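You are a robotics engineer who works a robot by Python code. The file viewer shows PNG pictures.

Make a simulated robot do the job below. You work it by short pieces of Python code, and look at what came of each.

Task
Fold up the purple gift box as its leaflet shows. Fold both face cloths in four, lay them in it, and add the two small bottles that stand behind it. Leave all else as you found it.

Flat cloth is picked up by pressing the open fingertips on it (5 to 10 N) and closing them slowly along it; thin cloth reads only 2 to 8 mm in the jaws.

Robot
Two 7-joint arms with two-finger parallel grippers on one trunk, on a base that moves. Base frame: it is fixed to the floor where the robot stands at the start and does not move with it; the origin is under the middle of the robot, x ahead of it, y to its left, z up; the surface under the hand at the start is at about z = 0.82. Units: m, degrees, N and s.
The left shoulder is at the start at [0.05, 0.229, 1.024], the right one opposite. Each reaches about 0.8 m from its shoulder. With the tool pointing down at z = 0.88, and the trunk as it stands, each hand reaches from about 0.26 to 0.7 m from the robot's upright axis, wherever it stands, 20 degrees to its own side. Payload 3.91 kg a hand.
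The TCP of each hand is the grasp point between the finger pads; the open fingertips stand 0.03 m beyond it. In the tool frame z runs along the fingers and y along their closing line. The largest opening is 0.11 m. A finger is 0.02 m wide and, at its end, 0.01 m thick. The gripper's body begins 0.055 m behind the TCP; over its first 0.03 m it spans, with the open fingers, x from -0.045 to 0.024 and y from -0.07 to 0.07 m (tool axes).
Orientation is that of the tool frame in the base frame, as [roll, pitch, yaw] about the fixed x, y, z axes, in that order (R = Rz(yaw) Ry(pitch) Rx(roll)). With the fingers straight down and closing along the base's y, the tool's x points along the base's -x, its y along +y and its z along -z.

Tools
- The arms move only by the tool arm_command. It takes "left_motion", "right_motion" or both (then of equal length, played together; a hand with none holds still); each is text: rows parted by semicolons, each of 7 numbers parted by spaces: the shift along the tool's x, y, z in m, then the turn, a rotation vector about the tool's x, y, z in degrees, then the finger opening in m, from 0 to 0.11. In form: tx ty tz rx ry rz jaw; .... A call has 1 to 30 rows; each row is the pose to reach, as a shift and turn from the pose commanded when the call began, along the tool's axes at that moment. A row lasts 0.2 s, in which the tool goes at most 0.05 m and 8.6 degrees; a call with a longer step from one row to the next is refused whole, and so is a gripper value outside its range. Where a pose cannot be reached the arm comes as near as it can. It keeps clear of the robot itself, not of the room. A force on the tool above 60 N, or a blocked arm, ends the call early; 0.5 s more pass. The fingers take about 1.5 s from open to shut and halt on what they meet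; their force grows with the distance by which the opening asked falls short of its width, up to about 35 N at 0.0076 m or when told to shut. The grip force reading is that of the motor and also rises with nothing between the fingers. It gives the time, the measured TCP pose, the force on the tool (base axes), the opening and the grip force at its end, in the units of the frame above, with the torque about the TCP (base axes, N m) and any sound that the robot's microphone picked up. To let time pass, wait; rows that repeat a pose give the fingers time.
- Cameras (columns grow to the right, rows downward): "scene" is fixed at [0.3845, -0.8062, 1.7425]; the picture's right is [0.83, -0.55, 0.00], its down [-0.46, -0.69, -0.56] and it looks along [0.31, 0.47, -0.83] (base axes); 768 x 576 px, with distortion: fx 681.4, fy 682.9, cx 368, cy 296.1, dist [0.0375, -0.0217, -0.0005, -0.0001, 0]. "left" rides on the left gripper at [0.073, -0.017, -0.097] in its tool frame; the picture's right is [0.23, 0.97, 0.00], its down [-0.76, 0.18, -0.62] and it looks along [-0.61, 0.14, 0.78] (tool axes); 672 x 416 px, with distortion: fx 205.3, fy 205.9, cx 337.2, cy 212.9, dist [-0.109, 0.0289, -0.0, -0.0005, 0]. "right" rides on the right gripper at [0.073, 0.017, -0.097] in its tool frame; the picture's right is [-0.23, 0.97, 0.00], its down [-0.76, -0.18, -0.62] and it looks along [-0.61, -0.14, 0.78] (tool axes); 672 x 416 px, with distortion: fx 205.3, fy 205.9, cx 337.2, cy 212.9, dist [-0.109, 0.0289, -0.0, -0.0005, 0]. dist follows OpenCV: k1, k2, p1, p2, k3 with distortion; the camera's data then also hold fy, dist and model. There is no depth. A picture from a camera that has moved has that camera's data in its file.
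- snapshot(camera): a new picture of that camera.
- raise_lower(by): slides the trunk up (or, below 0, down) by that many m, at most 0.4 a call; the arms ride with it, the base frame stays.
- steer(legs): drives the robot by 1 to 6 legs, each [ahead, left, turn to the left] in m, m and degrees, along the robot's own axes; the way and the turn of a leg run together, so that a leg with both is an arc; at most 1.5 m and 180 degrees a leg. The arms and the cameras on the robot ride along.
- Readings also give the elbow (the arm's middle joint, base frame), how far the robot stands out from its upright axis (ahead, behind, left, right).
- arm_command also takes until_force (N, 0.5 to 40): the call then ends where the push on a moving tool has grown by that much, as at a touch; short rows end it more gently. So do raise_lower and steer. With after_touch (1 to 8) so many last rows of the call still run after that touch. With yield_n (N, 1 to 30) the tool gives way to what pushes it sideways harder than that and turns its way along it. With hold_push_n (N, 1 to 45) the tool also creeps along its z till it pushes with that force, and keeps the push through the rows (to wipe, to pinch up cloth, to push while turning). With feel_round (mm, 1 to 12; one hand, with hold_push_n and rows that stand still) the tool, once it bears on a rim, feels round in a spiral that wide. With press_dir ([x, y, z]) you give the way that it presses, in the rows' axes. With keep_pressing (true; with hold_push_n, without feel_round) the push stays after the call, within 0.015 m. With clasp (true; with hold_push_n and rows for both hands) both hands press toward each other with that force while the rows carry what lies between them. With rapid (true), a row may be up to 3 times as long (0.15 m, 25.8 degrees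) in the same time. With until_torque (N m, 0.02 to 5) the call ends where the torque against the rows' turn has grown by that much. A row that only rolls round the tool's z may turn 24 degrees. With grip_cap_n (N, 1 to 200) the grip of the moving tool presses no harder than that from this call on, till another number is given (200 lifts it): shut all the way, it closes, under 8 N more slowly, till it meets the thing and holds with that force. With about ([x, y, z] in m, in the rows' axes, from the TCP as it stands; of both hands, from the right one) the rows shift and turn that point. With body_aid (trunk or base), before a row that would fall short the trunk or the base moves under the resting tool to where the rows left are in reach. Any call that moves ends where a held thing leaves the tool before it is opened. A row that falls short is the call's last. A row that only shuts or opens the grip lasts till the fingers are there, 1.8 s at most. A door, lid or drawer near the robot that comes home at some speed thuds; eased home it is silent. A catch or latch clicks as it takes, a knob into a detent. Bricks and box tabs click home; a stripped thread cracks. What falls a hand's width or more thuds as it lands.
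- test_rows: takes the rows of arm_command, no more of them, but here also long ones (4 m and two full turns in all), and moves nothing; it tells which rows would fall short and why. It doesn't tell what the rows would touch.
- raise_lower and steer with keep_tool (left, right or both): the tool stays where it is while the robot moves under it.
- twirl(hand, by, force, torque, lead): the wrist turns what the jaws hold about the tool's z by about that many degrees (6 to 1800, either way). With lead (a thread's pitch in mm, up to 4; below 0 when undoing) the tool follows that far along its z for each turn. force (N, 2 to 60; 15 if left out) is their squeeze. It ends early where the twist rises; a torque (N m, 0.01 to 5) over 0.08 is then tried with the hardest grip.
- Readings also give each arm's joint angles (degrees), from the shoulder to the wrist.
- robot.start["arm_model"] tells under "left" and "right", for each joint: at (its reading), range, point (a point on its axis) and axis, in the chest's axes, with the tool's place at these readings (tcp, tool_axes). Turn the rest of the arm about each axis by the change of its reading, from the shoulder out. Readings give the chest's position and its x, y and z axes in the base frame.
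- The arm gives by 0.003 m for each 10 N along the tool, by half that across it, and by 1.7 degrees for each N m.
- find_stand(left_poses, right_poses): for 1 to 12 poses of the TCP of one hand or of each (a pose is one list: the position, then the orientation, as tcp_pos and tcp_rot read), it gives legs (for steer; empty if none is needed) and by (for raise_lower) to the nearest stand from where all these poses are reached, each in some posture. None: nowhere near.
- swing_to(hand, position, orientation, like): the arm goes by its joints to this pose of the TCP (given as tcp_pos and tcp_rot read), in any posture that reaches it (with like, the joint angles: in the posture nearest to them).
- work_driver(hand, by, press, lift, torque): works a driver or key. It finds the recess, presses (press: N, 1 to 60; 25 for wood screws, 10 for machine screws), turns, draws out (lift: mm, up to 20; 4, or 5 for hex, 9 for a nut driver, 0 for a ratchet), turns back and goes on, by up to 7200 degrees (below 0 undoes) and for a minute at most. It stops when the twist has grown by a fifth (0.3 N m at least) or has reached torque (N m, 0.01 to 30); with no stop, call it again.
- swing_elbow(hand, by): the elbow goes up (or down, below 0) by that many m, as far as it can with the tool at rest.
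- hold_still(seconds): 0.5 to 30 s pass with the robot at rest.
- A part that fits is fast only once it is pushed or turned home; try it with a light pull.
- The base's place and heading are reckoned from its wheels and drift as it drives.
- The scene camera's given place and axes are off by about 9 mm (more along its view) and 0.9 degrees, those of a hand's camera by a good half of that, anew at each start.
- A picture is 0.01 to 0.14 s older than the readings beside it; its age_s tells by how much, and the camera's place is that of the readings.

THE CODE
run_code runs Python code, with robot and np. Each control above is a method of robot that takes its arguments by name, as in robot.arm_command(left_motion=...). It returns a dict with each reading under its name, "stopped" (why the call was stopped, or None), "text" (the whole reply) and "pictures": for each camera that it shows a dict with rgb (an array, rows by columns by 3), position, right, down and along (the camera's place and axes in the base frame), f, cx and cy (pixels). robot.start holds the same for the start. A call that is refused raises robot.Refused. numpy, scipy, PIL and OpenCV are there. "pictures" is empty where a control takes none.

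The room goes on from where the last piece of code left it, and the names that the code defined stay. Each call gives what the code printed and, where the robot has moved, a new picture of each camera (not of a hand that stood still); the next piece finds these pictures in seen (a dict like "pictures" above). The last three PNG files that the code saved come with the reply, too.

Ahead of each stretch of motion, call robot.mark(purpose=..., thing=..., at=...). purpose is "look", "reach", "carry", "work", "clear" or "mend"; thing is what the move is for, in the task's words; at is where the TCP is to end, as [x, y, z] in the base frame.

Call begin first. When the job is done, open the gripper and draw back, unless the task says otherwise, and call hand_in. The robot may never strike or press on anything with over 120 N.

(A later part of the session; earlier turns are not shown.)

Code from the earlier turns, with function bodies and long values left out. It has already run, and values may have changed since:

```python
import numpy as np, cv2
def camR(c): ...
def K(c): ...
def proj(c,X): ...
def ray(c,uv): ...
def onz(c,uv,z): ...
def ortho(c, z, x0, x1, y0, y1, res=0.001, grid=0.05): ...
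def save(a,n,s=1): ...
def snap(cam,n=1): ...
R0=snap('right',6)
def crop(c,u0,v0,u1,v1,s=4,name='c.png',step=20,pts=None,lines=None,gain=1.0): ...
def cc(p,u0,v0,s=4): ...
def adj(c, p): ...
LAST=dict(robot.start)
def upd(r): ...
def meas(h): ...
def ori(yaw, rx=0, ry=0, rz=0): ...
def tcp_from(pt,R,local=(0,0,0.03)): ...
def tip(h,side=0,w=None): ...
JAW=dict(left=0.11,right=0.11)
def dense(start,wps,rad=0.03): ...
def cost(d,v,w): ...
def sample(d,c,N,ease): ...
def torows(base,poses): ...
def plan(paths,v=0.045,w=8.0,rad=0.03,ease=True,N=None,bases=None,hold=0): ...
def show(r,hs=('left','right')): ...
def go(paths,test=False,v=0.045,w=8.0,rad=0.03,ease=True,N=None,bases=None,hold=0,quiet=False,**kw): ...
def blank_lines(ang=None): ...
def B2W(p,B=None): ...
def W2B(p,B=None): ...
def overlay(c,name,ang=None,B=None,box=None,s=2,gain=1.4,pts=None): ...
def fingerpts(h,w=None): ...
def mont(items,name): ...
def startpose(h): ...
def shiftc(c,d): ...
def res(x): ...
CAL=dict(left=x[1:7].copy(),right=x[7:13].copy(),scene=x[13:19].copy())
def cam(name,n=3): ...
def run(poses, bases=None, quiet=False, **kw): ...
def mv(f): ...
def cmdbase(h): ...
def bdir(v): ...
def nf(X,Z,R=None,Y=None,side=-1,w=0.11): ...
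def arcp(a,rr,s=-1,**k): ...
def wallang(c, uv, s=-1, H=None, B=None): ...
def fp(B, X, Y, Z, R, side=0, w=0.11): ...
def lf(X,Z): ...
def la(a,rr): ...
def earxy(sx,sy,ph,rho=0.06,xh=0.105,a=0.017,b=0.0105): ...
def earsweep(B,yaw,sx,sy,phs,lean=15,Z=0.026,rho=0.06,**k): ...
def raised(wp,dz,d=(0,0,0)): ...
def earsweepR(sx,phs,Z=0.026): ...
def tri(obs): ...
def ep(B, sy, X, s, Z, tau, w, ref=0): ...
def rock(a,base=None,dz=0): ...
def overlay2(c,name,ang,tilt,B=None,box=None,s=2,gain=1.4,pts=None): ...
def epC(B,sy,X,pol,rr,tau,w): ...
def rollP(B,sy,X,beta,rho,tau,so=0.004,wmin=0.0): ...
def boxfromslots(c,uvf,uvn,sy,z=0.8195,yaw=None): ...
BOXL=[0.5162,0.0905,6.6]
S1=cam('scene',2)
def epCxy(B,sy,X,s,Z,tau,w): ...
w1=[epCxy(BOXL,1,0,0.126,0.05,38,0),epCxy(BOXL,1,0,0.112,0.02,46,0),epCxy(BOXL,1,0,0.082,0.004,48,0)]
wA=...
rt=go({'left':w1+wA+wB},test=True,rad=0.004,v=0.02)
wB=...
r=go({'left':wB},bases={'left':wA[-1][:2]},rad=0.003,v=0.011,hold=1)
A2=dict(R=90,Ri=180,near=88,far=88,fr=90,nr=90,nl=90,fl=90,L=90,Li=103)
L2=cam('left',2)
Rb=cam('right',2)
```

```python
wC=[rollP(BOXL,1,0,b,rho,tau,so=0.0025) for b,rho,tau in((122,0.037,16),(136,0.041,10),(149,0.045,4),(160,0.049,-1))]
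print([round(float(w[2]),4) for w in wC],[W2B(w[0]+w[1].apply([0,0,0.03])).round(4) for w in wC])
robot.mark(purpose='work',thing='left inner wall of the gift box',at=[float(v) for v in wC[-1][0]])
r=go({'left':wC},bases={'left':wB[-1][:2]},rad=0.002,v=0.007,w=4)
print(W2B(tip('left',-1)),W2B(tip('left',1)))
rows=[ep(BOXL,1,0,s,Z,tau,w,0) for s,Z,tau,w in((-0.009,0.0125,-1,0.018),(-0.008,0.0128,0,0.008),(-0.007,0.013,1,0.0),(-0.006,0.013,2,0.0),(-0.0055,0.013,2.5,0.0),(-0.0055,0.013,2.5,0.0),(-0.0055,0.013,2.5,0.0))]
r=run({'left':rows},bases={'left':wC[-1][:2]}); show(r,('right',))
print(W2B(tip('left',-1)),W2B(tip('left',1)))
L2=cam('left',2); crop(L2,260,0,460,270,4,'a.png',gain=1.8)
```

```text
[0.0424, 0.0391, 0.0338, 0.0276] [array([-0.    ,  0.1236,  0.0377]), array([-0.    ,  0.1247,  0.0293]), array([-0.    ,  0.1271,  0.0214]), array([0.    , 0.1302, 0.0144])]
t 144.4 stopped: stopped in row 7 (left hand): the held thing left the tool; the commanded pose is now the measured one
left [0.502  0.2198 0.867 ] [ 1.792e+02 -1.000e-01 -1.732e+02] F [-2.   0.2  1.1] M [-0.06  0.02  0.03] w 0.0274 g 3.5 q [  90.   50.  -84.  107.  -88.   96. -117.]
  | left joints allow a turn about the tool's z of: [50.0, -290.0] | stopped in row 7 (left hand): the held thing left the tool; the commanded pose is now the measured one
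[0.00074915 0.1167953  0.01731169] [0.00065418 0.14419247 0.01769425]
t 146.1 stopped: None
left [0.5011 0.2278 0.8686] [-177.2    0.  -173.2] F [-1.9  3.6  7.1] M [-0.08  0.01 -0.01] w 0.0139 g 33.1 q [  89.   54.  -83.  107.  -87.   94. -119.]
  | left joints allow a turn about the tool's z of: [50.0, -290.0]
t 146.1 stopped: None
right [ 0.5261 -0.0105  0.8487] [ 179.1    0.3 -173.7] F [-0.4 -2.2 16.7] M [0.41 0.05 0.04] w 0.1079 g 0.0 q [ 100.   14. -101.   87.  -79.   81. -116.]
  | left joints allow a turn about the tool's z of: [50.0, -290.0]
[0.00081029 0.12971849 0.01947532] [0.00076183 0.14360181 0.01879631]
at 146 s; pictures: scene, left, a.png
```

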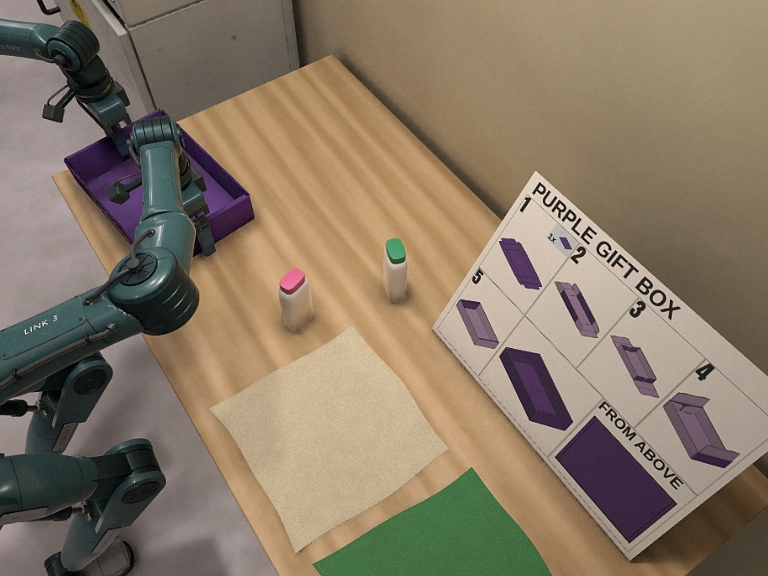

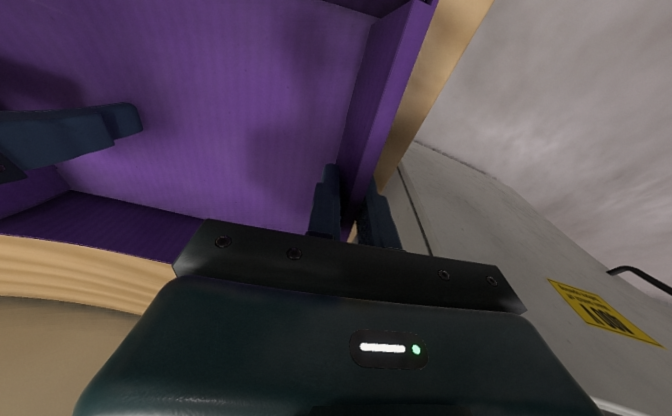

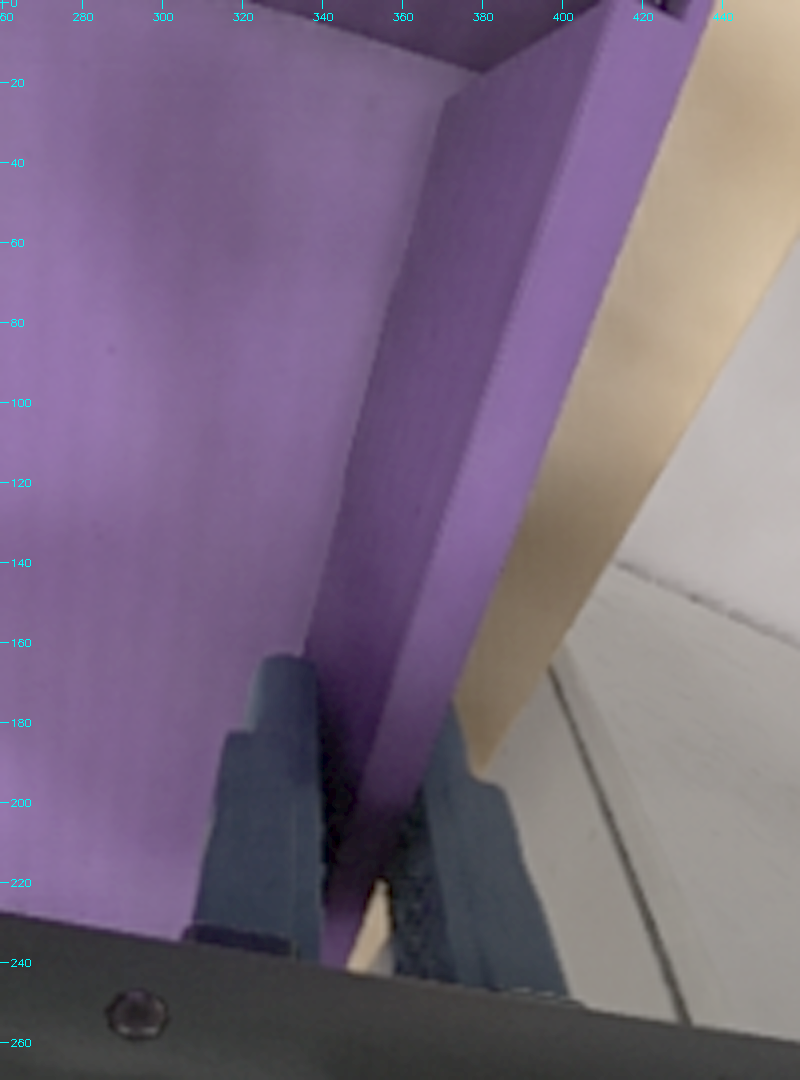

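```python
pm,Rm=meas('left'); b0=(rows[-1][0]+[0,0,0.003],rows[-1][1])
print(W2B(cmdbase('left')[0]),W2B(b0[0]))
rows=[ep(BOXL,1,0,s,Z,tau,w,0) for s,Z,tau,w in((-0.0055,0.018,2,0.020),(-0.006,0.017,1,0.020),(-0.0065,0.012,-0.5,0.021),(-0.007,0.007,-1.5,0.021),(-0.007,0.006,-1.5,0.021),(-0.006,0.0065,-1,0.0),(-0.0055,0.007,0,0.0),(-0.005,0.0075,1,0.0),(-0.0045,0.008,1.8,0.0),(-0.0045,0.008,1.8,0.0),(-0.0045,0.008,1.8,0.0))]
r=run({'left':rows},bases={'left':b0}); show(r,('right',))
print(W2B(tip('left',-1)),W2B(tip('left',1)))
L2=cam('left',2); crop(L2,260,0,460,270,4,'a.png',gain=1.8)
```

```text
[0.00100217 0.13750313 0.04694473] [-5.83842165e-18  1.37308582e-01  4.59714466e-02]
t 148.4 stopped: None
left [0.502  0.2274 0.8572] [-1.799e+02 -1.000e-01 -1.731e+02] F [ 1.3 -1.2  1.3] M [ 0.98  0.28 -0.02] w 0.0086 g 34.6 q [  88.   52.  -84.  107.  -89.   95. -118.]
  | left joints allow a turn about the tool's z of: [50.0, -290.0]
t 148.4 stopped: None
right [ 0.5264 -0.011   0.8487] [ 179.1    0.2 -173.8] F [-0.8 -3.9 16.6] M [0.38 0.06 0.04] w 0.1079 g 0.1 q [ 100.   14. -101.   87.  -79.   81. -116.]
  | left joints allow a turn about the tool's z of: [50.0, -290.0]
[0.00159945 0.13327227 0.0077076 ] [0.00155439 0.14187214 0.00769259]
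at 148 s; pictures: scene, left, a.png
```

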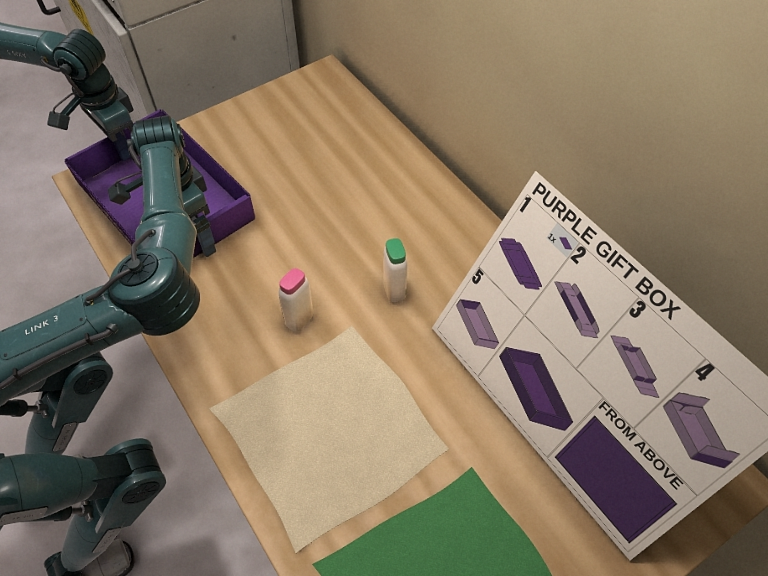

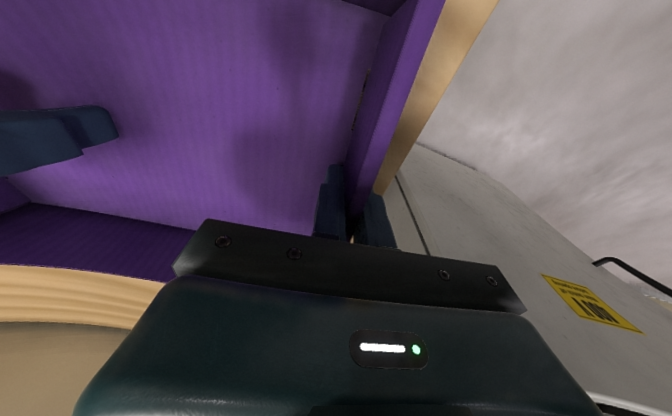

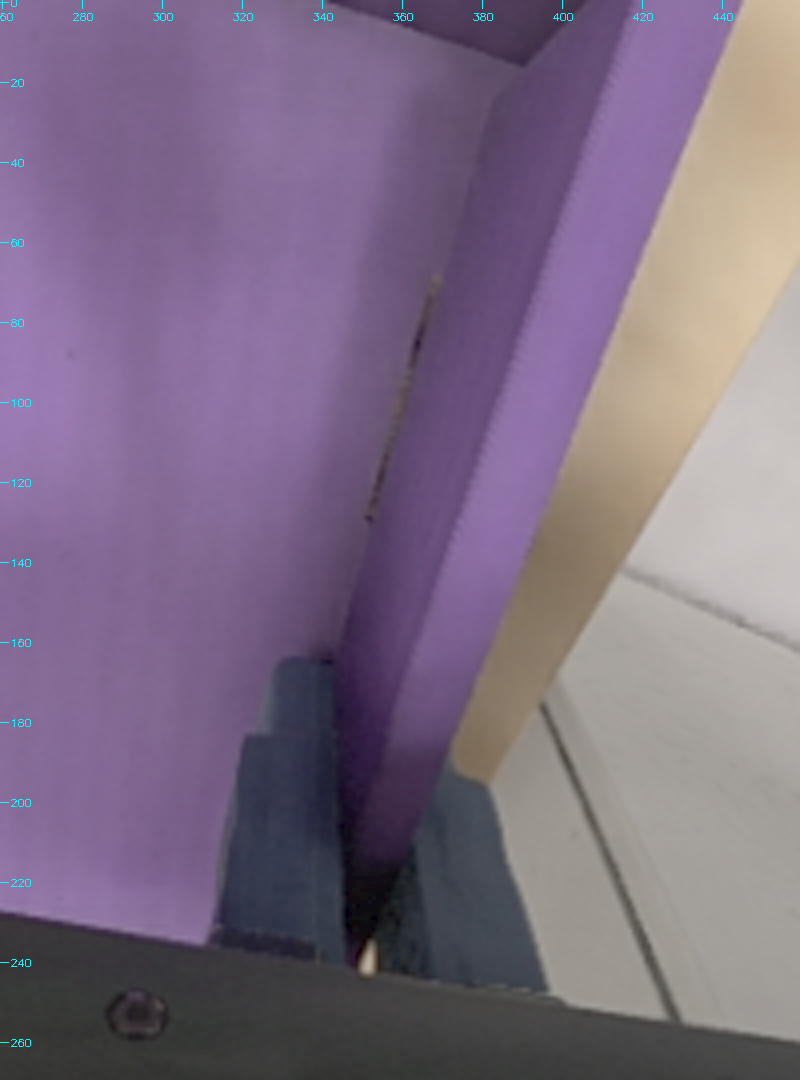

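```python
b0=rows[-1][:2]
rows=[ep(BOXL,1,0,s,Z,tau,0.0,0) for s,Z,tau in((-0.0042,0.0075,0.8),(-0.004,0.005,0),(-0.004,0.002,-0.3),(-0.004,-0.001,-0.5),(-0.004,-0.003,-0.5),(-0.004,-0.004,-0.5),(-0.004,-0.004,-0.5),(-0.004,-0.004,-0.5))]
r=run({'left':rows},bases={'left':b0},grip_cap_n=12); show(r,('right',))
print(W2B(tip('left',-1)),W2B(tip('left',1)))
L2=cam('left',2); crop(L2,260,0,460,270,4,'a.png',gain=1.8)
```

```text
t 150.1 stopped: None
left [0.5013 0.2275 0.8523] [ 179.7    0.2 -173.1] F [-0.1  2.4 14.2] M [ 0.09  0.03 -0.02] w 0.0095 g 13.5 q [  88.   52.  -84.  107.  -90.   94. -118.]
  | left joints allow a turn about the tool's z of: [50.0, -290.0] | heard: click, click
t 150.1 stopped: None
right [ 0.5263 -0.0109  0.8487] [ 179.2    0.3 -173.7] F [ 0.2 -3.7 16. ] M [0.41 0.   0.05] w 0.1079 g 0.0 q [ 100.   14. -101.   87.  -79.   81. -116.]
  | left joints allow a turn about the tool's z of: [50.0, -290.0] | heard: click, click
[0.00107399 0.13321239 0.00277572] [0.00102407 0.14271213 0.00282546]
at 150 s; pictures: scene, left, a.png
```

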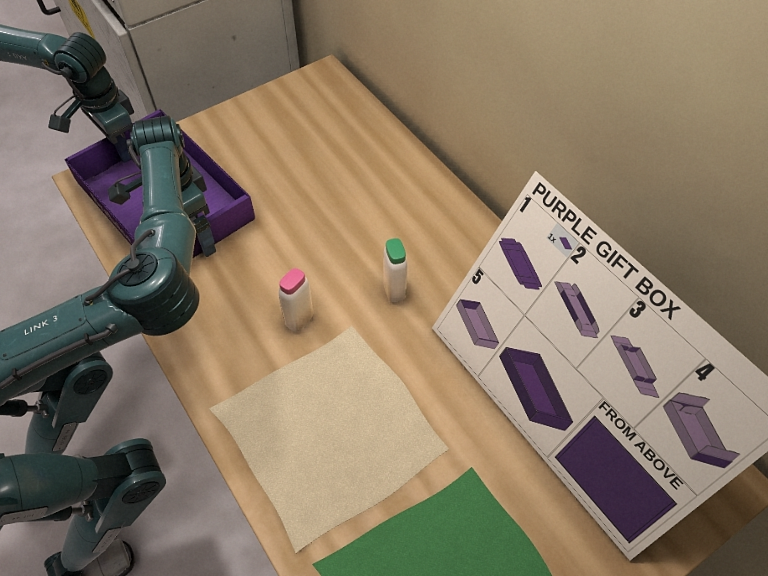

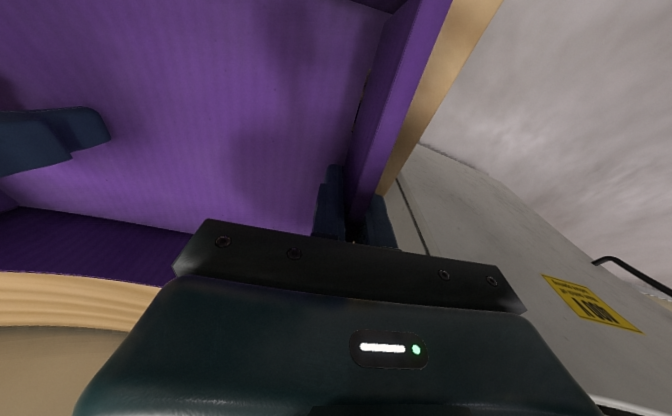

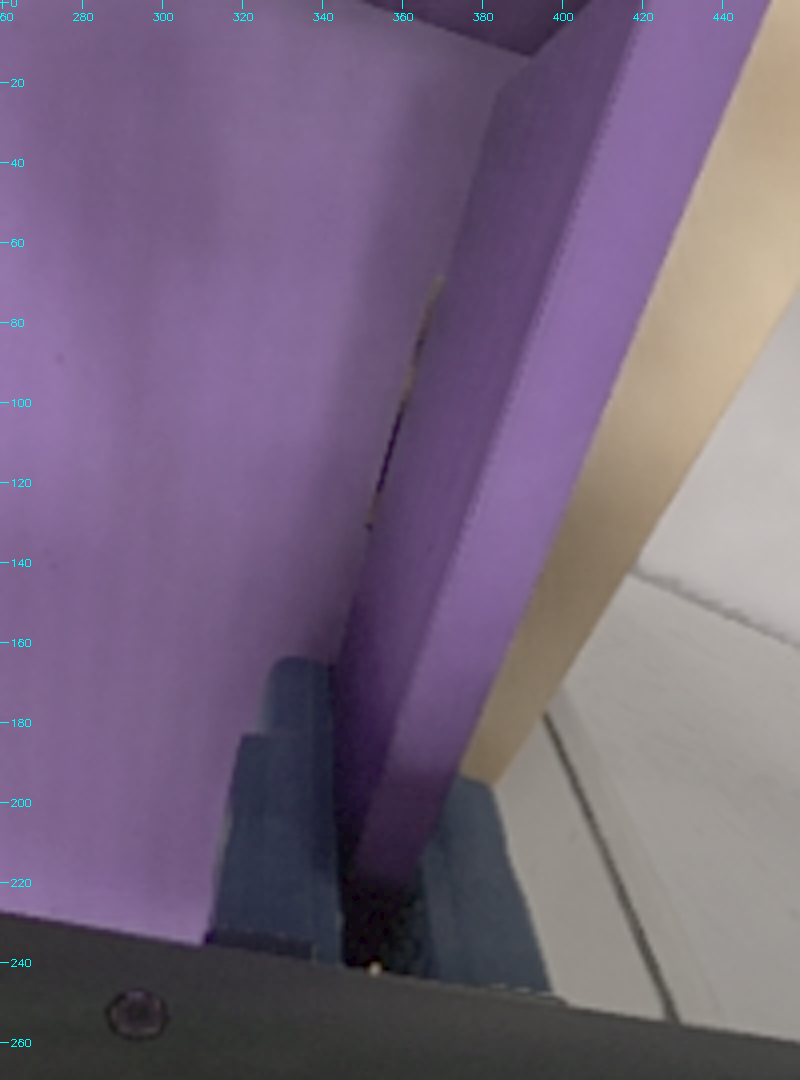

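```python
S1=cam('scene',6)
save(ortho(S1,0.818,0.35,0.8,-0.92,-0.22,0.0006,grid=0.05),'o1.png')
R0c=adj(R0,CAL['right'])
save(ortho(R0c,0.818,0.35,0.8,-0.92,-0.22,0.0006,grid=0.05),'o2.png')
def tp(x,y,z,R,w): return (tcp_from([x,y,z],R),R,w)
def shifted(wps,d): return [(p-np.array([d[0],d[1],0]),R,w) for p,R,w in wps]
d=(0.02,-0.595)
for name,xf,xn,yl,yr in(('cream',0.645,0.45,-0.348,-0.553),('green',0.657,0.46,-0.63,-0.838)):
    P={}
    for h,y,yaw in(('left',yl,-80),('right',yr,95)):
        P[h]=shifted([tp(0.55,y,0.97,ori(yaw),0.06),tp(xf,y,0.86,ori(yaw),0.06),tp(xf,y,0.818,ori(yaw),0.06),tp((xf+xn)/2,y,0.89,ori(yaw,ry=-12),0.0),tp(xn,y,0.825,ori(yaw,ry=-25),0.0),tp(xn-0.05,y,0.83,ori(yaw,ry=-25),0.04)],d)
        P[h]=[(meas(h)[0]+[0,0,0.12],meas(h)[1],0.06)]+P[h]
    print(name); go(P,test=True,rad=0.005)
```

```text
cream
28 rows: left hand would fall short: row 26, 27, 28 (row 26: joint 4 at its end (1 is at the shoulder); short by 0.019 m and 0.0 degrees; the last pose is in reach with the trunk moved by -0.15 m; with body_aid the robot looks for a place from which the rows are in reach)
green
28 rows: right hand would fall short: row 26, 27, 28 (row 26: joint 4 at its end (1 is at the shoulder); short by 0.011 m and 0.0 degrees; the last pose is in reach with the trunk moved by -0.15 m; with body_aid the robot looks for a place from which the rows are in reach)
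at 150 s; pictures: scene, o1.png, o2.png
```

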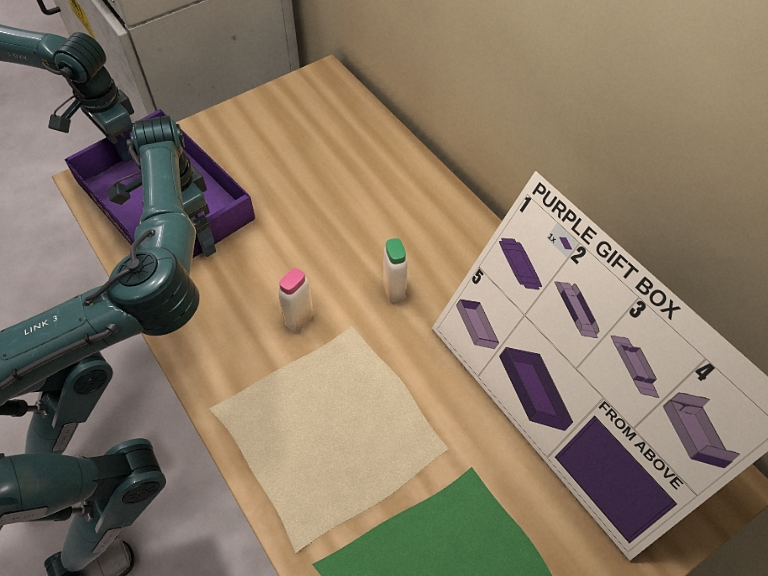

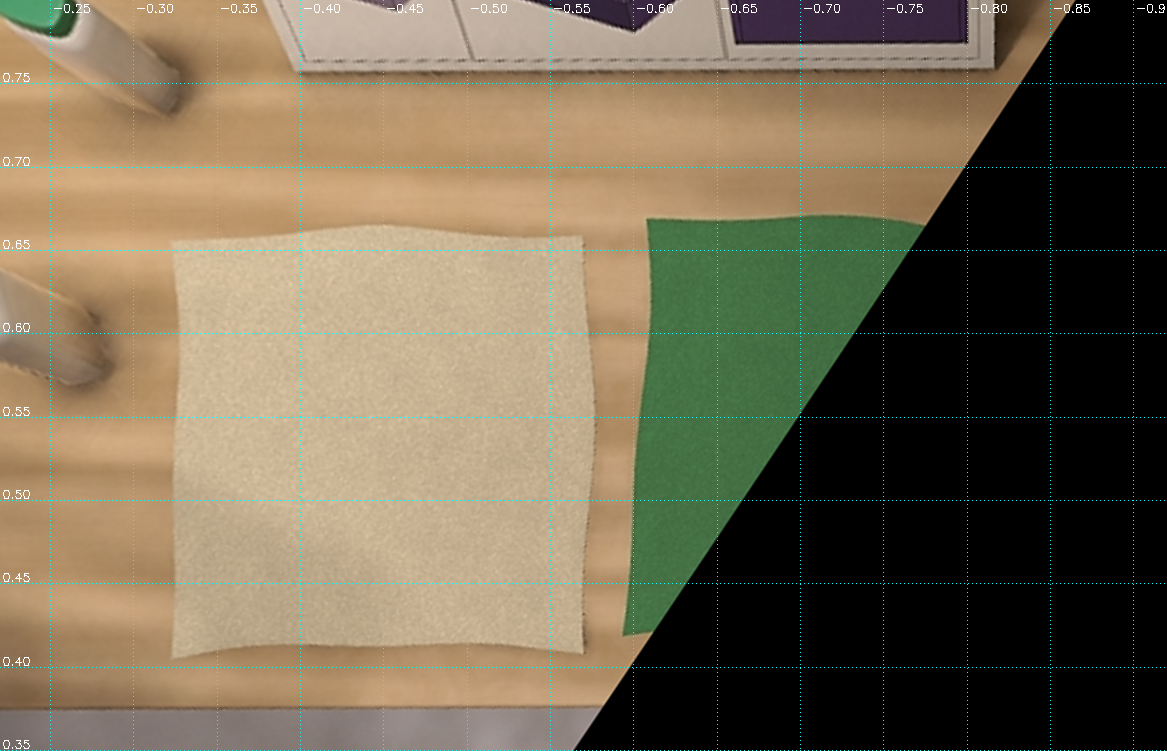

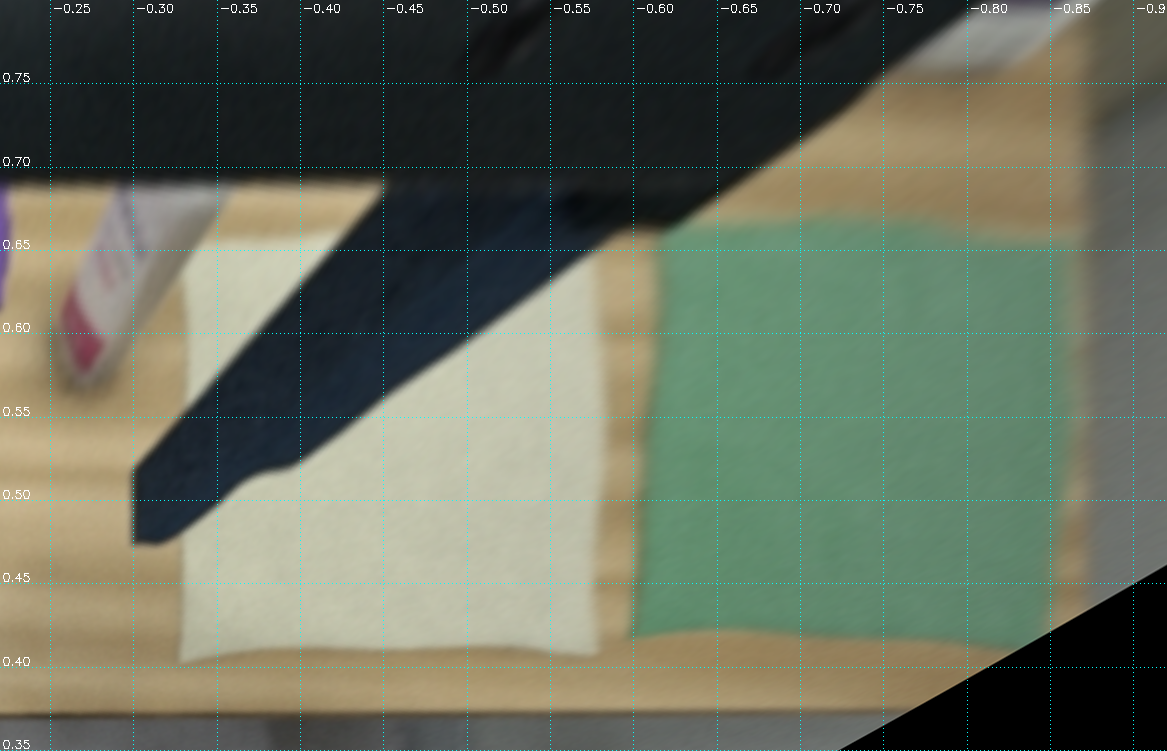

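```python
import inspect
c=cam('scene',4); save(c['rgb'],'s.png')
for h in ['left','right']:
    p,R=meas(h); print(h,p.round(4),R.as_euler('xyz',degrees=True).round(1),JAW[h])
```

```text
left [0.5013 0.2275 0.8523] [ 179.7    0.2 -173.1] 0.0
right [ 0.5263 -0.0109  0.8487] [ 179.2    0.3 -173.7] 0.108
at 150 s; pictures: s.png
```

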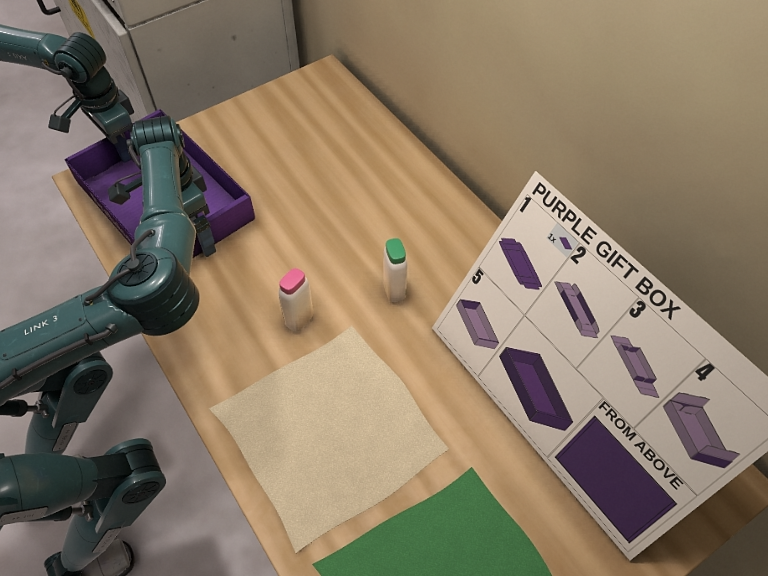

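```python
print([k for k in LAST.keys()])
print(rows[-1][0], rows[-1][1].as_euler('xyz',degrees=True), rows[-1][2])
pl,Rl=meas('left'); pr,Rr=meas('right')
print(cmdbase('left')[0],cmdbase('right')[0])
# final poses (robot at y=0 now; will drive -0.45): tips above the cream cloth's far corners
WL=[(pl+[0,0,0.002],Rl,0.03),(pl+[0,0,0.085],Rl,0.035),tp(0.60,0.14,0.975,ori(245),0.045),tp(0.62,0.102,0.975,ori(272),0.045)]
WR=[(pr+[0,0,0.002],Rr,0.108),(pr+[0,0,0.085],Rr,0.108),tp(0.60,-0.08,0.975,ori(120),0.06),tp(0.62,-0.103,0.975,ori(92),0.045)]
go({'left':WL,'right':WR},test=True)
```

```text
['stopped', 'text', 't', 'left_tcp_pos', 'left_tcp_rot', 'left_wrist_force', 'left_moment', 'left_width', 'left_gripper_force', 'left_joint angles', 'left_elbow', 'right_tcp_pos', 'right_tcp_rot', 'right_wrist_force', 'right_moment', 'right_width', 'right_gripper_force', 'right_joint angles', 'right_elbow', 'trunk travel left (down, up)', 'robot x, y, heading', 'stands out', 'chest position', 'chest axes', 'pictures', 'arm_model', "left joints allow a turn about the tool's z of", 'stopped in row 6 (left hand)', 'left_mean force', 'left_still pressing with', 'right_mean force', "right joints allow a turn about the tool's z of", 'stopped in row 9 (right hand)', 'stopped in row 4 (right hand)', 'right_still pressing with', 'heard', 'stopped in row 7 (left hand)']
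[0.50042623 0.22682869 0.84549886] [ 1.79500000e+02  1.27222187e-14 -1.73400000e+02] 0.0
[0.50132104 0.22715195 0.84804206] [ 0.52627884 -0.0103102   0.84389262]
16 rows: every row is in reach
at 150 s; pictures: scene
```

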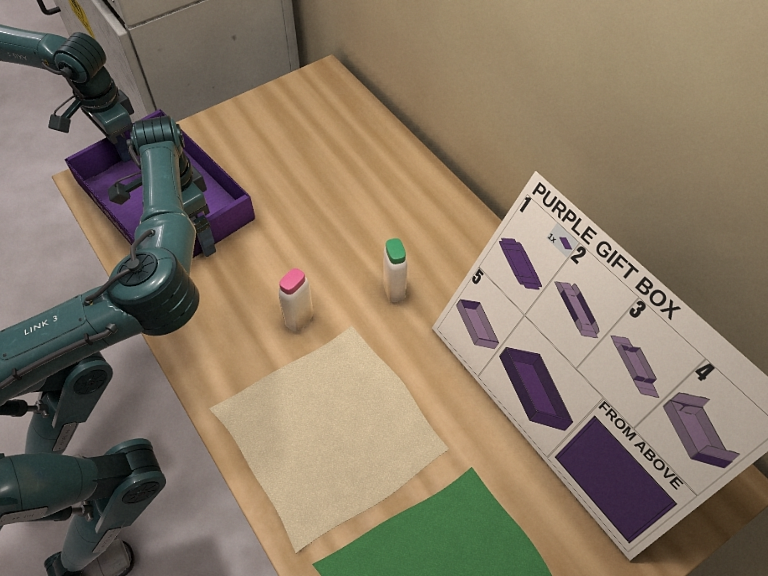

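```python
robot.mark(purpose='clear',thing='purple gift box',at=[0.62,0.102,1.005])
bL=(rows[-1][0],rows[-1][1])
r=run({'left':[(bL[0],bL[1],0.03)]},bases={'left':bL},grip_cap_n=200)
if LAST['left_width']>0.024:
    pl,Rl=meas('left'); pr,Rr=meas('right')
    WL=[(pl+[0,0,0.095],Rl,0.03),tp(0.60,0.14,0.975,ori(245),0.045),tp(0.62,0.102,0.975,ori(272),0.045)]
    WR=[(pr+[0,0,0.095],Rr,0.108),tp(0.60,-0.08,0.975,ori(120),0.06),tp(0.62,-0.103,0.975,ori(92),0.045)]
    r=go({'left':WL,'right':WR},bases={'right':cmdbase('right')},rad=0.02)
```

```text
t 151.0 stopped: None
left [0.5013 0.2295 0.8506] [ 1.793e+02 -1.000e-01 -1.731e+02] F [-2.5  7.  11.8] M [ 0.04  0.12 -0.06] w 0.0295 g 0.1 q [  88.   52.  -84.  107.  -90.   95. -118.]
  | left joints allow a turn about the tool's z of: [50.0, -290.0]
t 154.7 stopped: None
left [0.6202 0.1005 0.9997] [179.8  -0.3 -88.1] F [ 0.1 -0.2  0.1] M [0.03 0.01 0.02] w 0.0445 g 0.0 q [107.  15. -87.  58. -79. 104. -44.]
right [ 0.6212 -0.1016  1.0015] [-179.6    0.3   92.2] F [-0.2  0.  -0.1] M [-0.01 -0.02  0.01] w 0.0462 g 0.0 q [ 115.   14. -104.   57.  -66.   98.  -50.]
  | left joints allow a turn about the tool's z of: [130.0, -220.0] | right joints allow a turn about the tool's z of: [230.0, -120.0]
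at 155 s; pictures: scene, right, left
```

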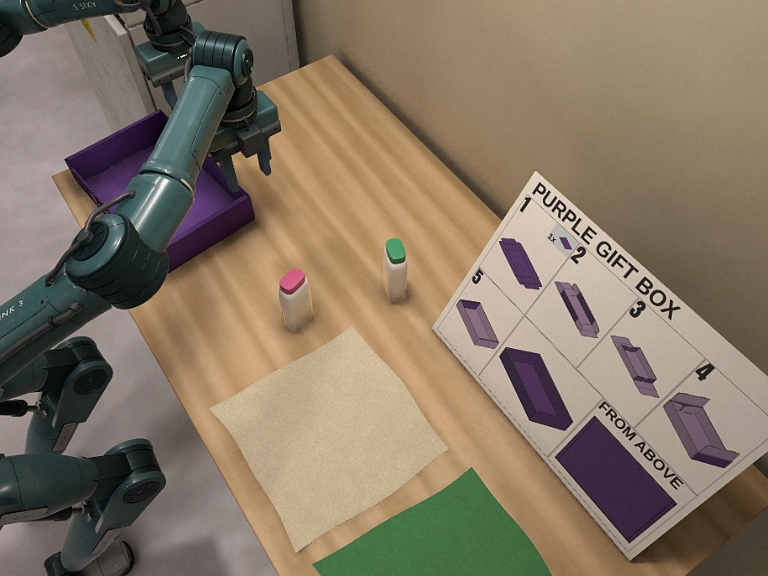

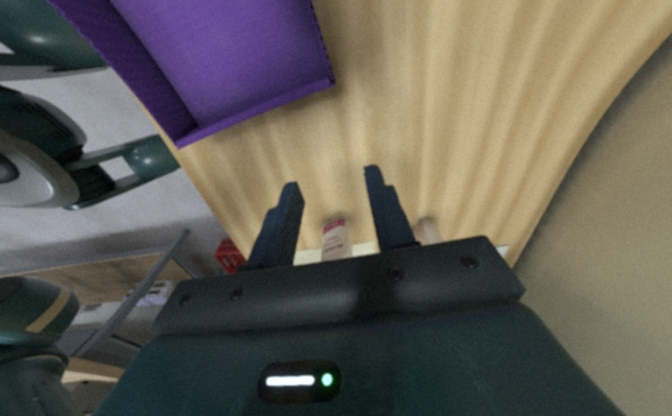

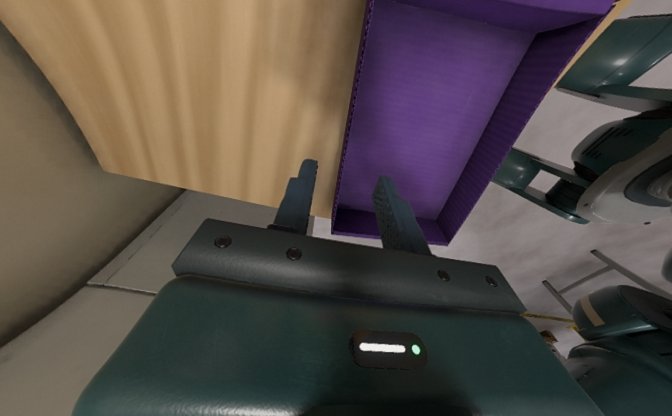

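```python
cl=cam('left',5); cr=cam('right',5)
crop(cl,310,0,640,260,3,'a.png',gain=1.6)
crop(cr,40,0,370,170,3,'b.png',gain=1.3)
```

```text
at 155 s; pictures: a.png, b.png
```

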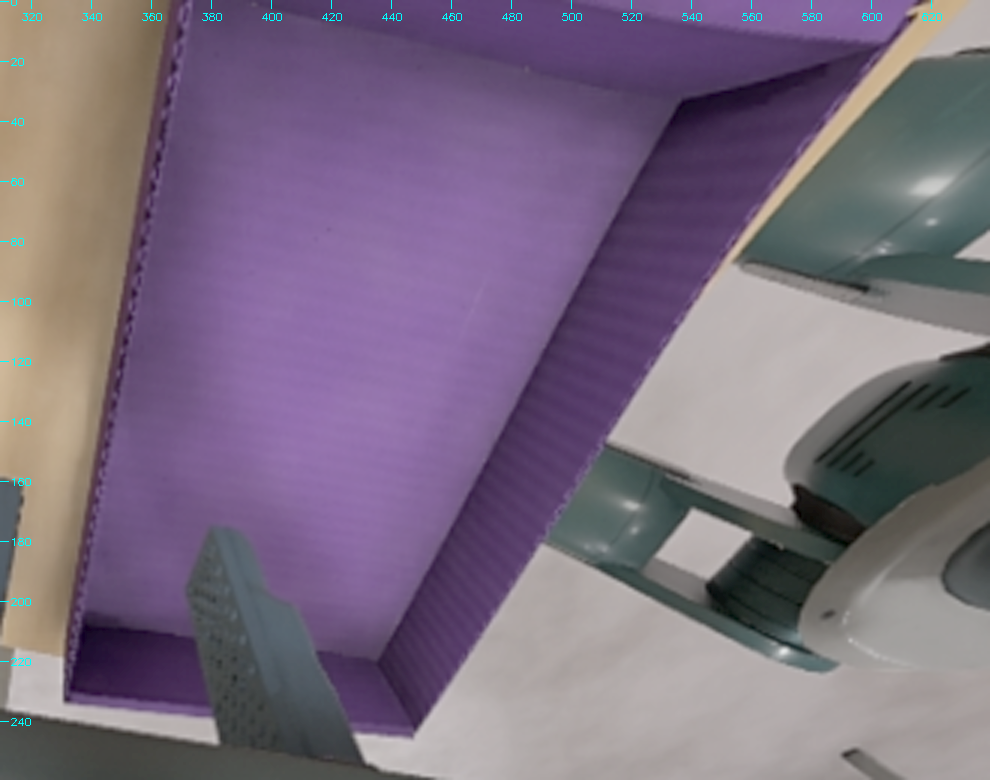

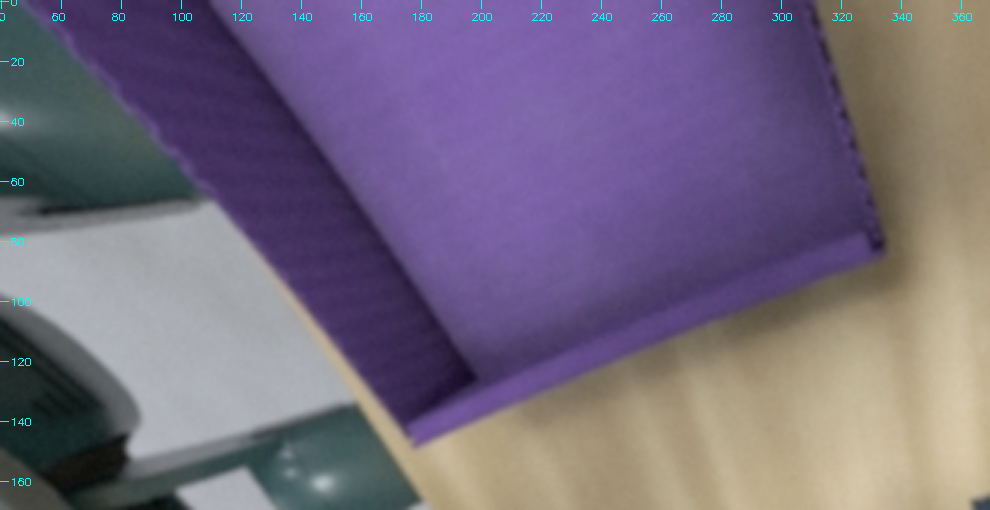

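```python
S0=cam('scene',6)
print(LAST['stands out'])
robot.mark(purpose='reach',thing='cream face cloth',at=[0.63,-0.348,1.0])
r=upd(robot.steer(legs=[[0.008,-0.448,0]])); show(r); print(LAST['robot x, y, heading'])
```

```text
[0.62, 0.3, 0.36, 0.35]
t 159.1 stopped: None
left [ 0.6266 -0.3443  0.9995] [179.8  -0.3 -88.2] F [ 0.3 -0.3 -0.1] M [0.04 0.04 0.  ] w 0.0445 g 0.0 q [107.  15. -87.  58. -79. 104. -44.]
right [ 0.6268 -0.5465  1.0015] [-179.7    0.2   92.3] F [-0.1 -0.1 -0.2] M [-0.01 -0.03 -0.01] w 0.0462 g 0.1 q [ 115.   14. -104.   57.  -66.   98.  -50.]
[0.0641, -0.4442, 0.0]
at 159 s; pictures: scene, right, left
```

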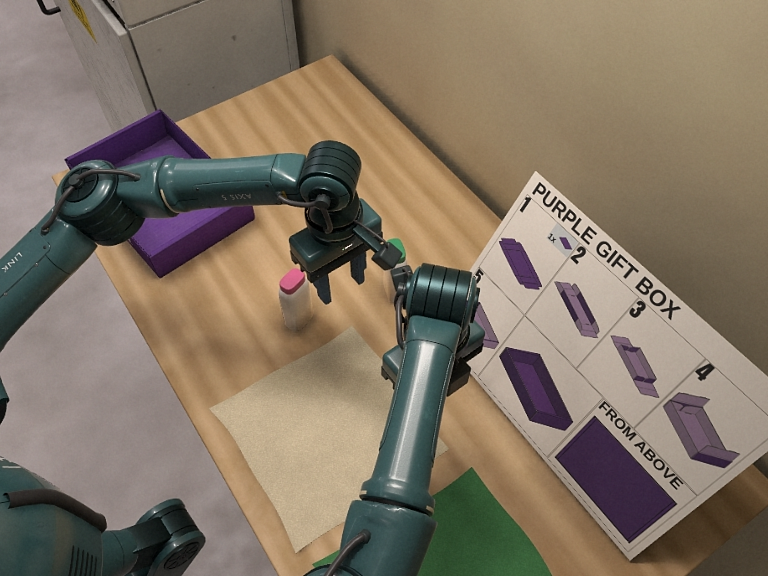

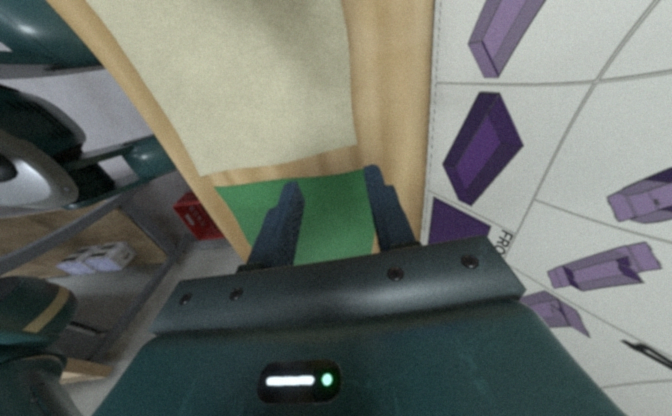

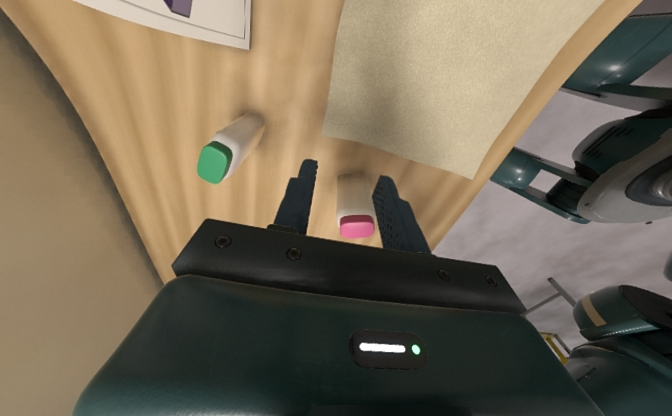

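```python
cl=cam('left',5); cr=cam('right',5); cs=cam('scene',4)
ZT=0.8185
a=ortho(cl,ZT,0.38,0.72,-0.50,-0.24,0.0005); b=ortho(cr,ZT,0.38,0.72,-0.66,-0.40,0.0005)
save(np.hstack([a,b]),'a.png')
save(ortho(S0,ZT,0.36,0.72,-0.90,-0.24,0.0006),'b.png')
print('pink cap (left cam, z=.93)',[onz(cl,uv,0.93).round(4) for uv in [(341,228),(373,226),(357,222),(357,238)]])
```

```text
pink cap (left cam, z=.93) [array([[ 0.6065, -0.2632,  0.93  ]]), array([[ 0.5726, -0.2756,  0.93  ]]), array([[ 0.5919, -0.2765,  0.93  ]]), array([[ 0.5839, -0.2528,  0.93  ]])]
at 159 s; pictures: a.png, b.png
```

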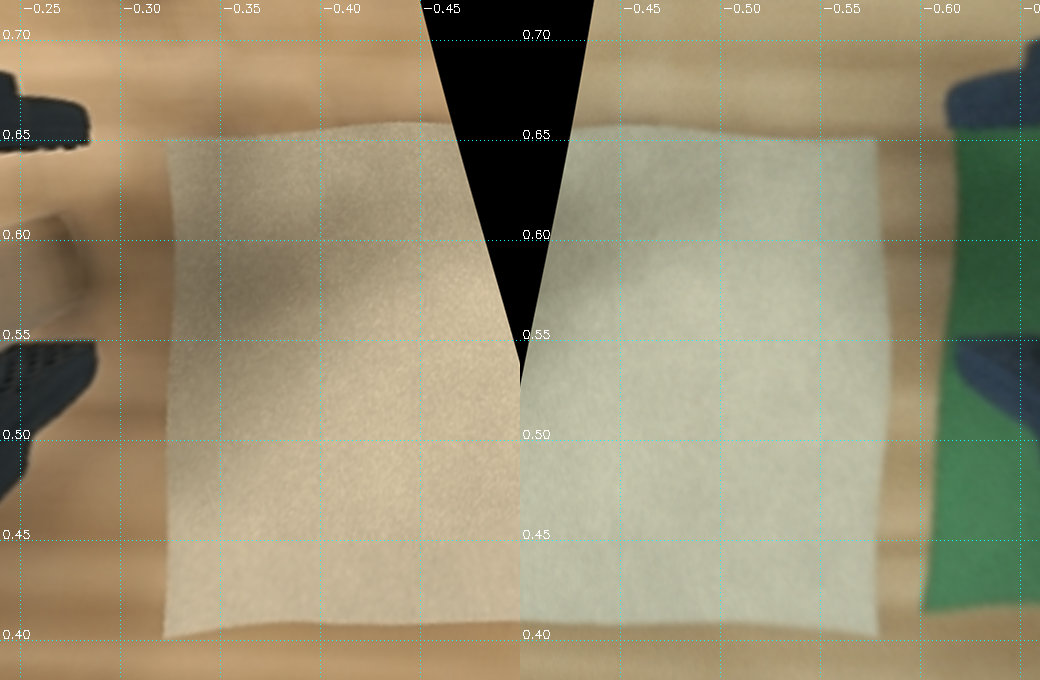

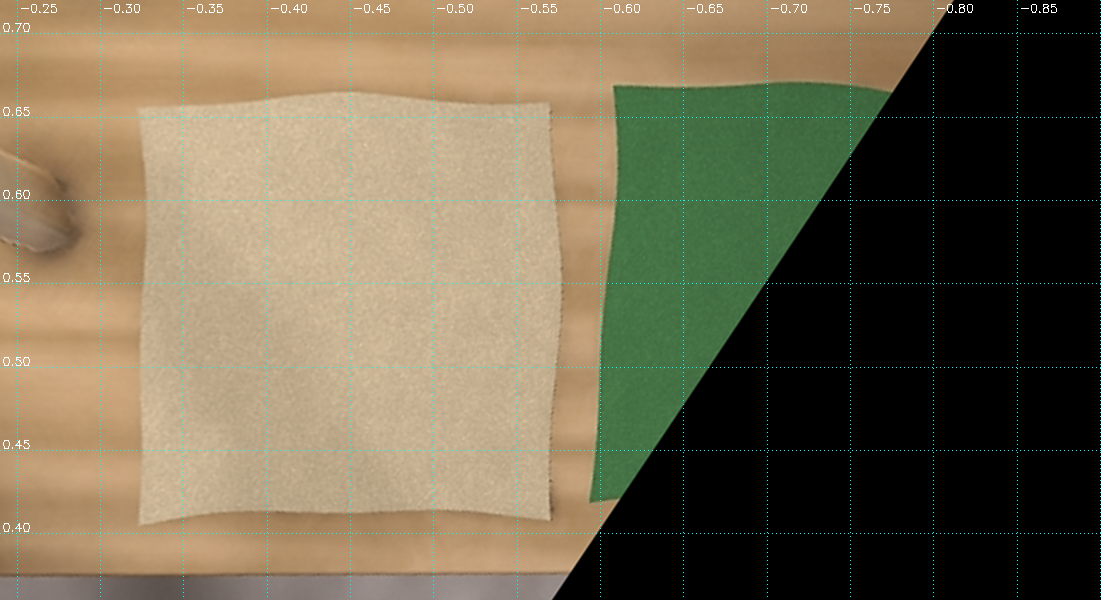

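```python
RL=ori(270); RR=ori(90)
WL=[tp(0.622,-0.353,0.93,RL,0.045),tp(0.6215,-0.353,0.826,RL,0.045)]
WR=[tp(0.622,-0.552,0.93,RR,0.045),tp(0.6215,-0.552,0.826,RR,0.045)]
r=go({'left':WL,'right':WR},test=True)
if 'every row' in r['text']:
    robot.mark(purpose='reach',thing='cream face cloth',at=[0.6215,-0.353,0.85])
    r=go({'left':WL,'right':WR},v=0.035)
```

```text
5 rows: every row is in reach
t 160.7 stopped: None
left [ 0.6215 -0.3522  0.8556] [ 1.798e+02  1.000e-01 -8.980e+01] F [ 1.5  0.6 -1.8] M [0.13 0.2  0.17] w 0.0445 g 0.1 q [ 94.  19. -92.  69. -86.  91. -40.]
right [ 0.6214 -0.552   0.8565] [179.6  -0.5  90.2] F [-1.4 -0.4  1.8] M [ 0.2  -0.19  0.15] w 0.0462 g 0.1 q [ 103.   20. -108.   71.  -74.   81.  -42.]
  | left joints allow a turn about the tool's z of: [130.0, -210.0] | right joints allow a turn about the tool's z of: [230.0, -130.0]
at 161 s; pictures: scene, right, left
```

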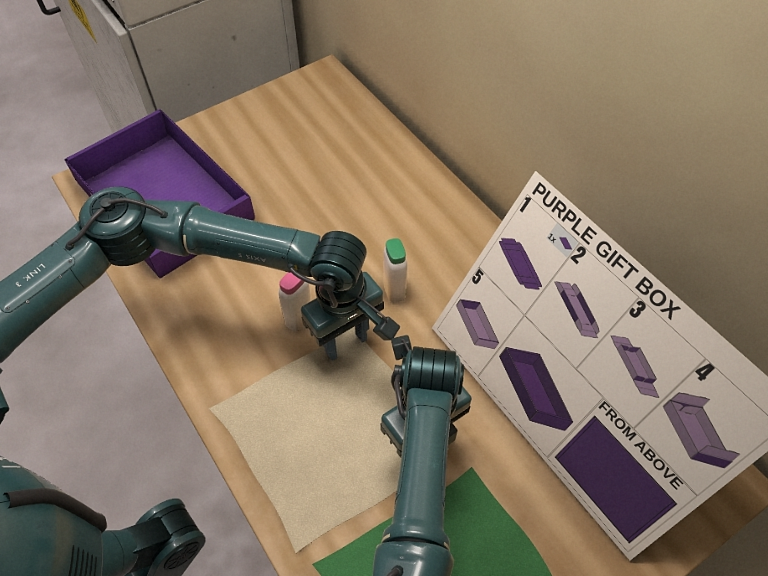

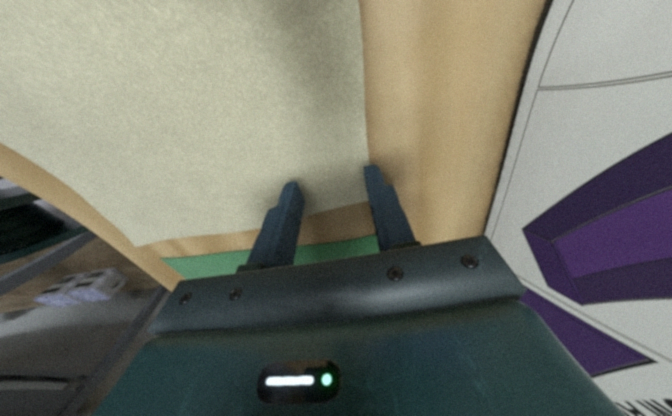

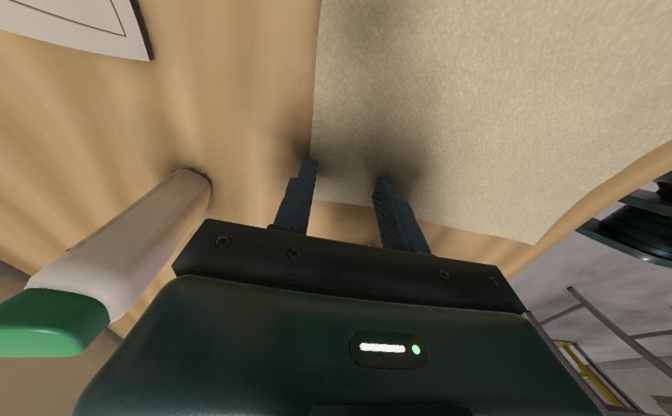

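```python
cl=cam('left',5); cr=cam('right',5)
a=ortho(cl,ZT,0.56,0.68,-0.42,-0.30,0.00025,grid=0.02); b=ortho(cr,ZT,0.56,0.68,-0.60,-0.48,0.00025,grid=0.02)
save(np.hstack([a,b]),'a.png')
for h in ['left','right']: print(h,tip(h,1).round(4),tip(h,-1).round(4))
```

```text
left [ 0.5991 -0.3522  0.8257] [ 0.6436 -0.3521  0.8255]
right [ 0.6447 -0.5517  0.8267] [ 0.5985 -0.5518  0.8263]
at 161 s; pictures: a.png
```

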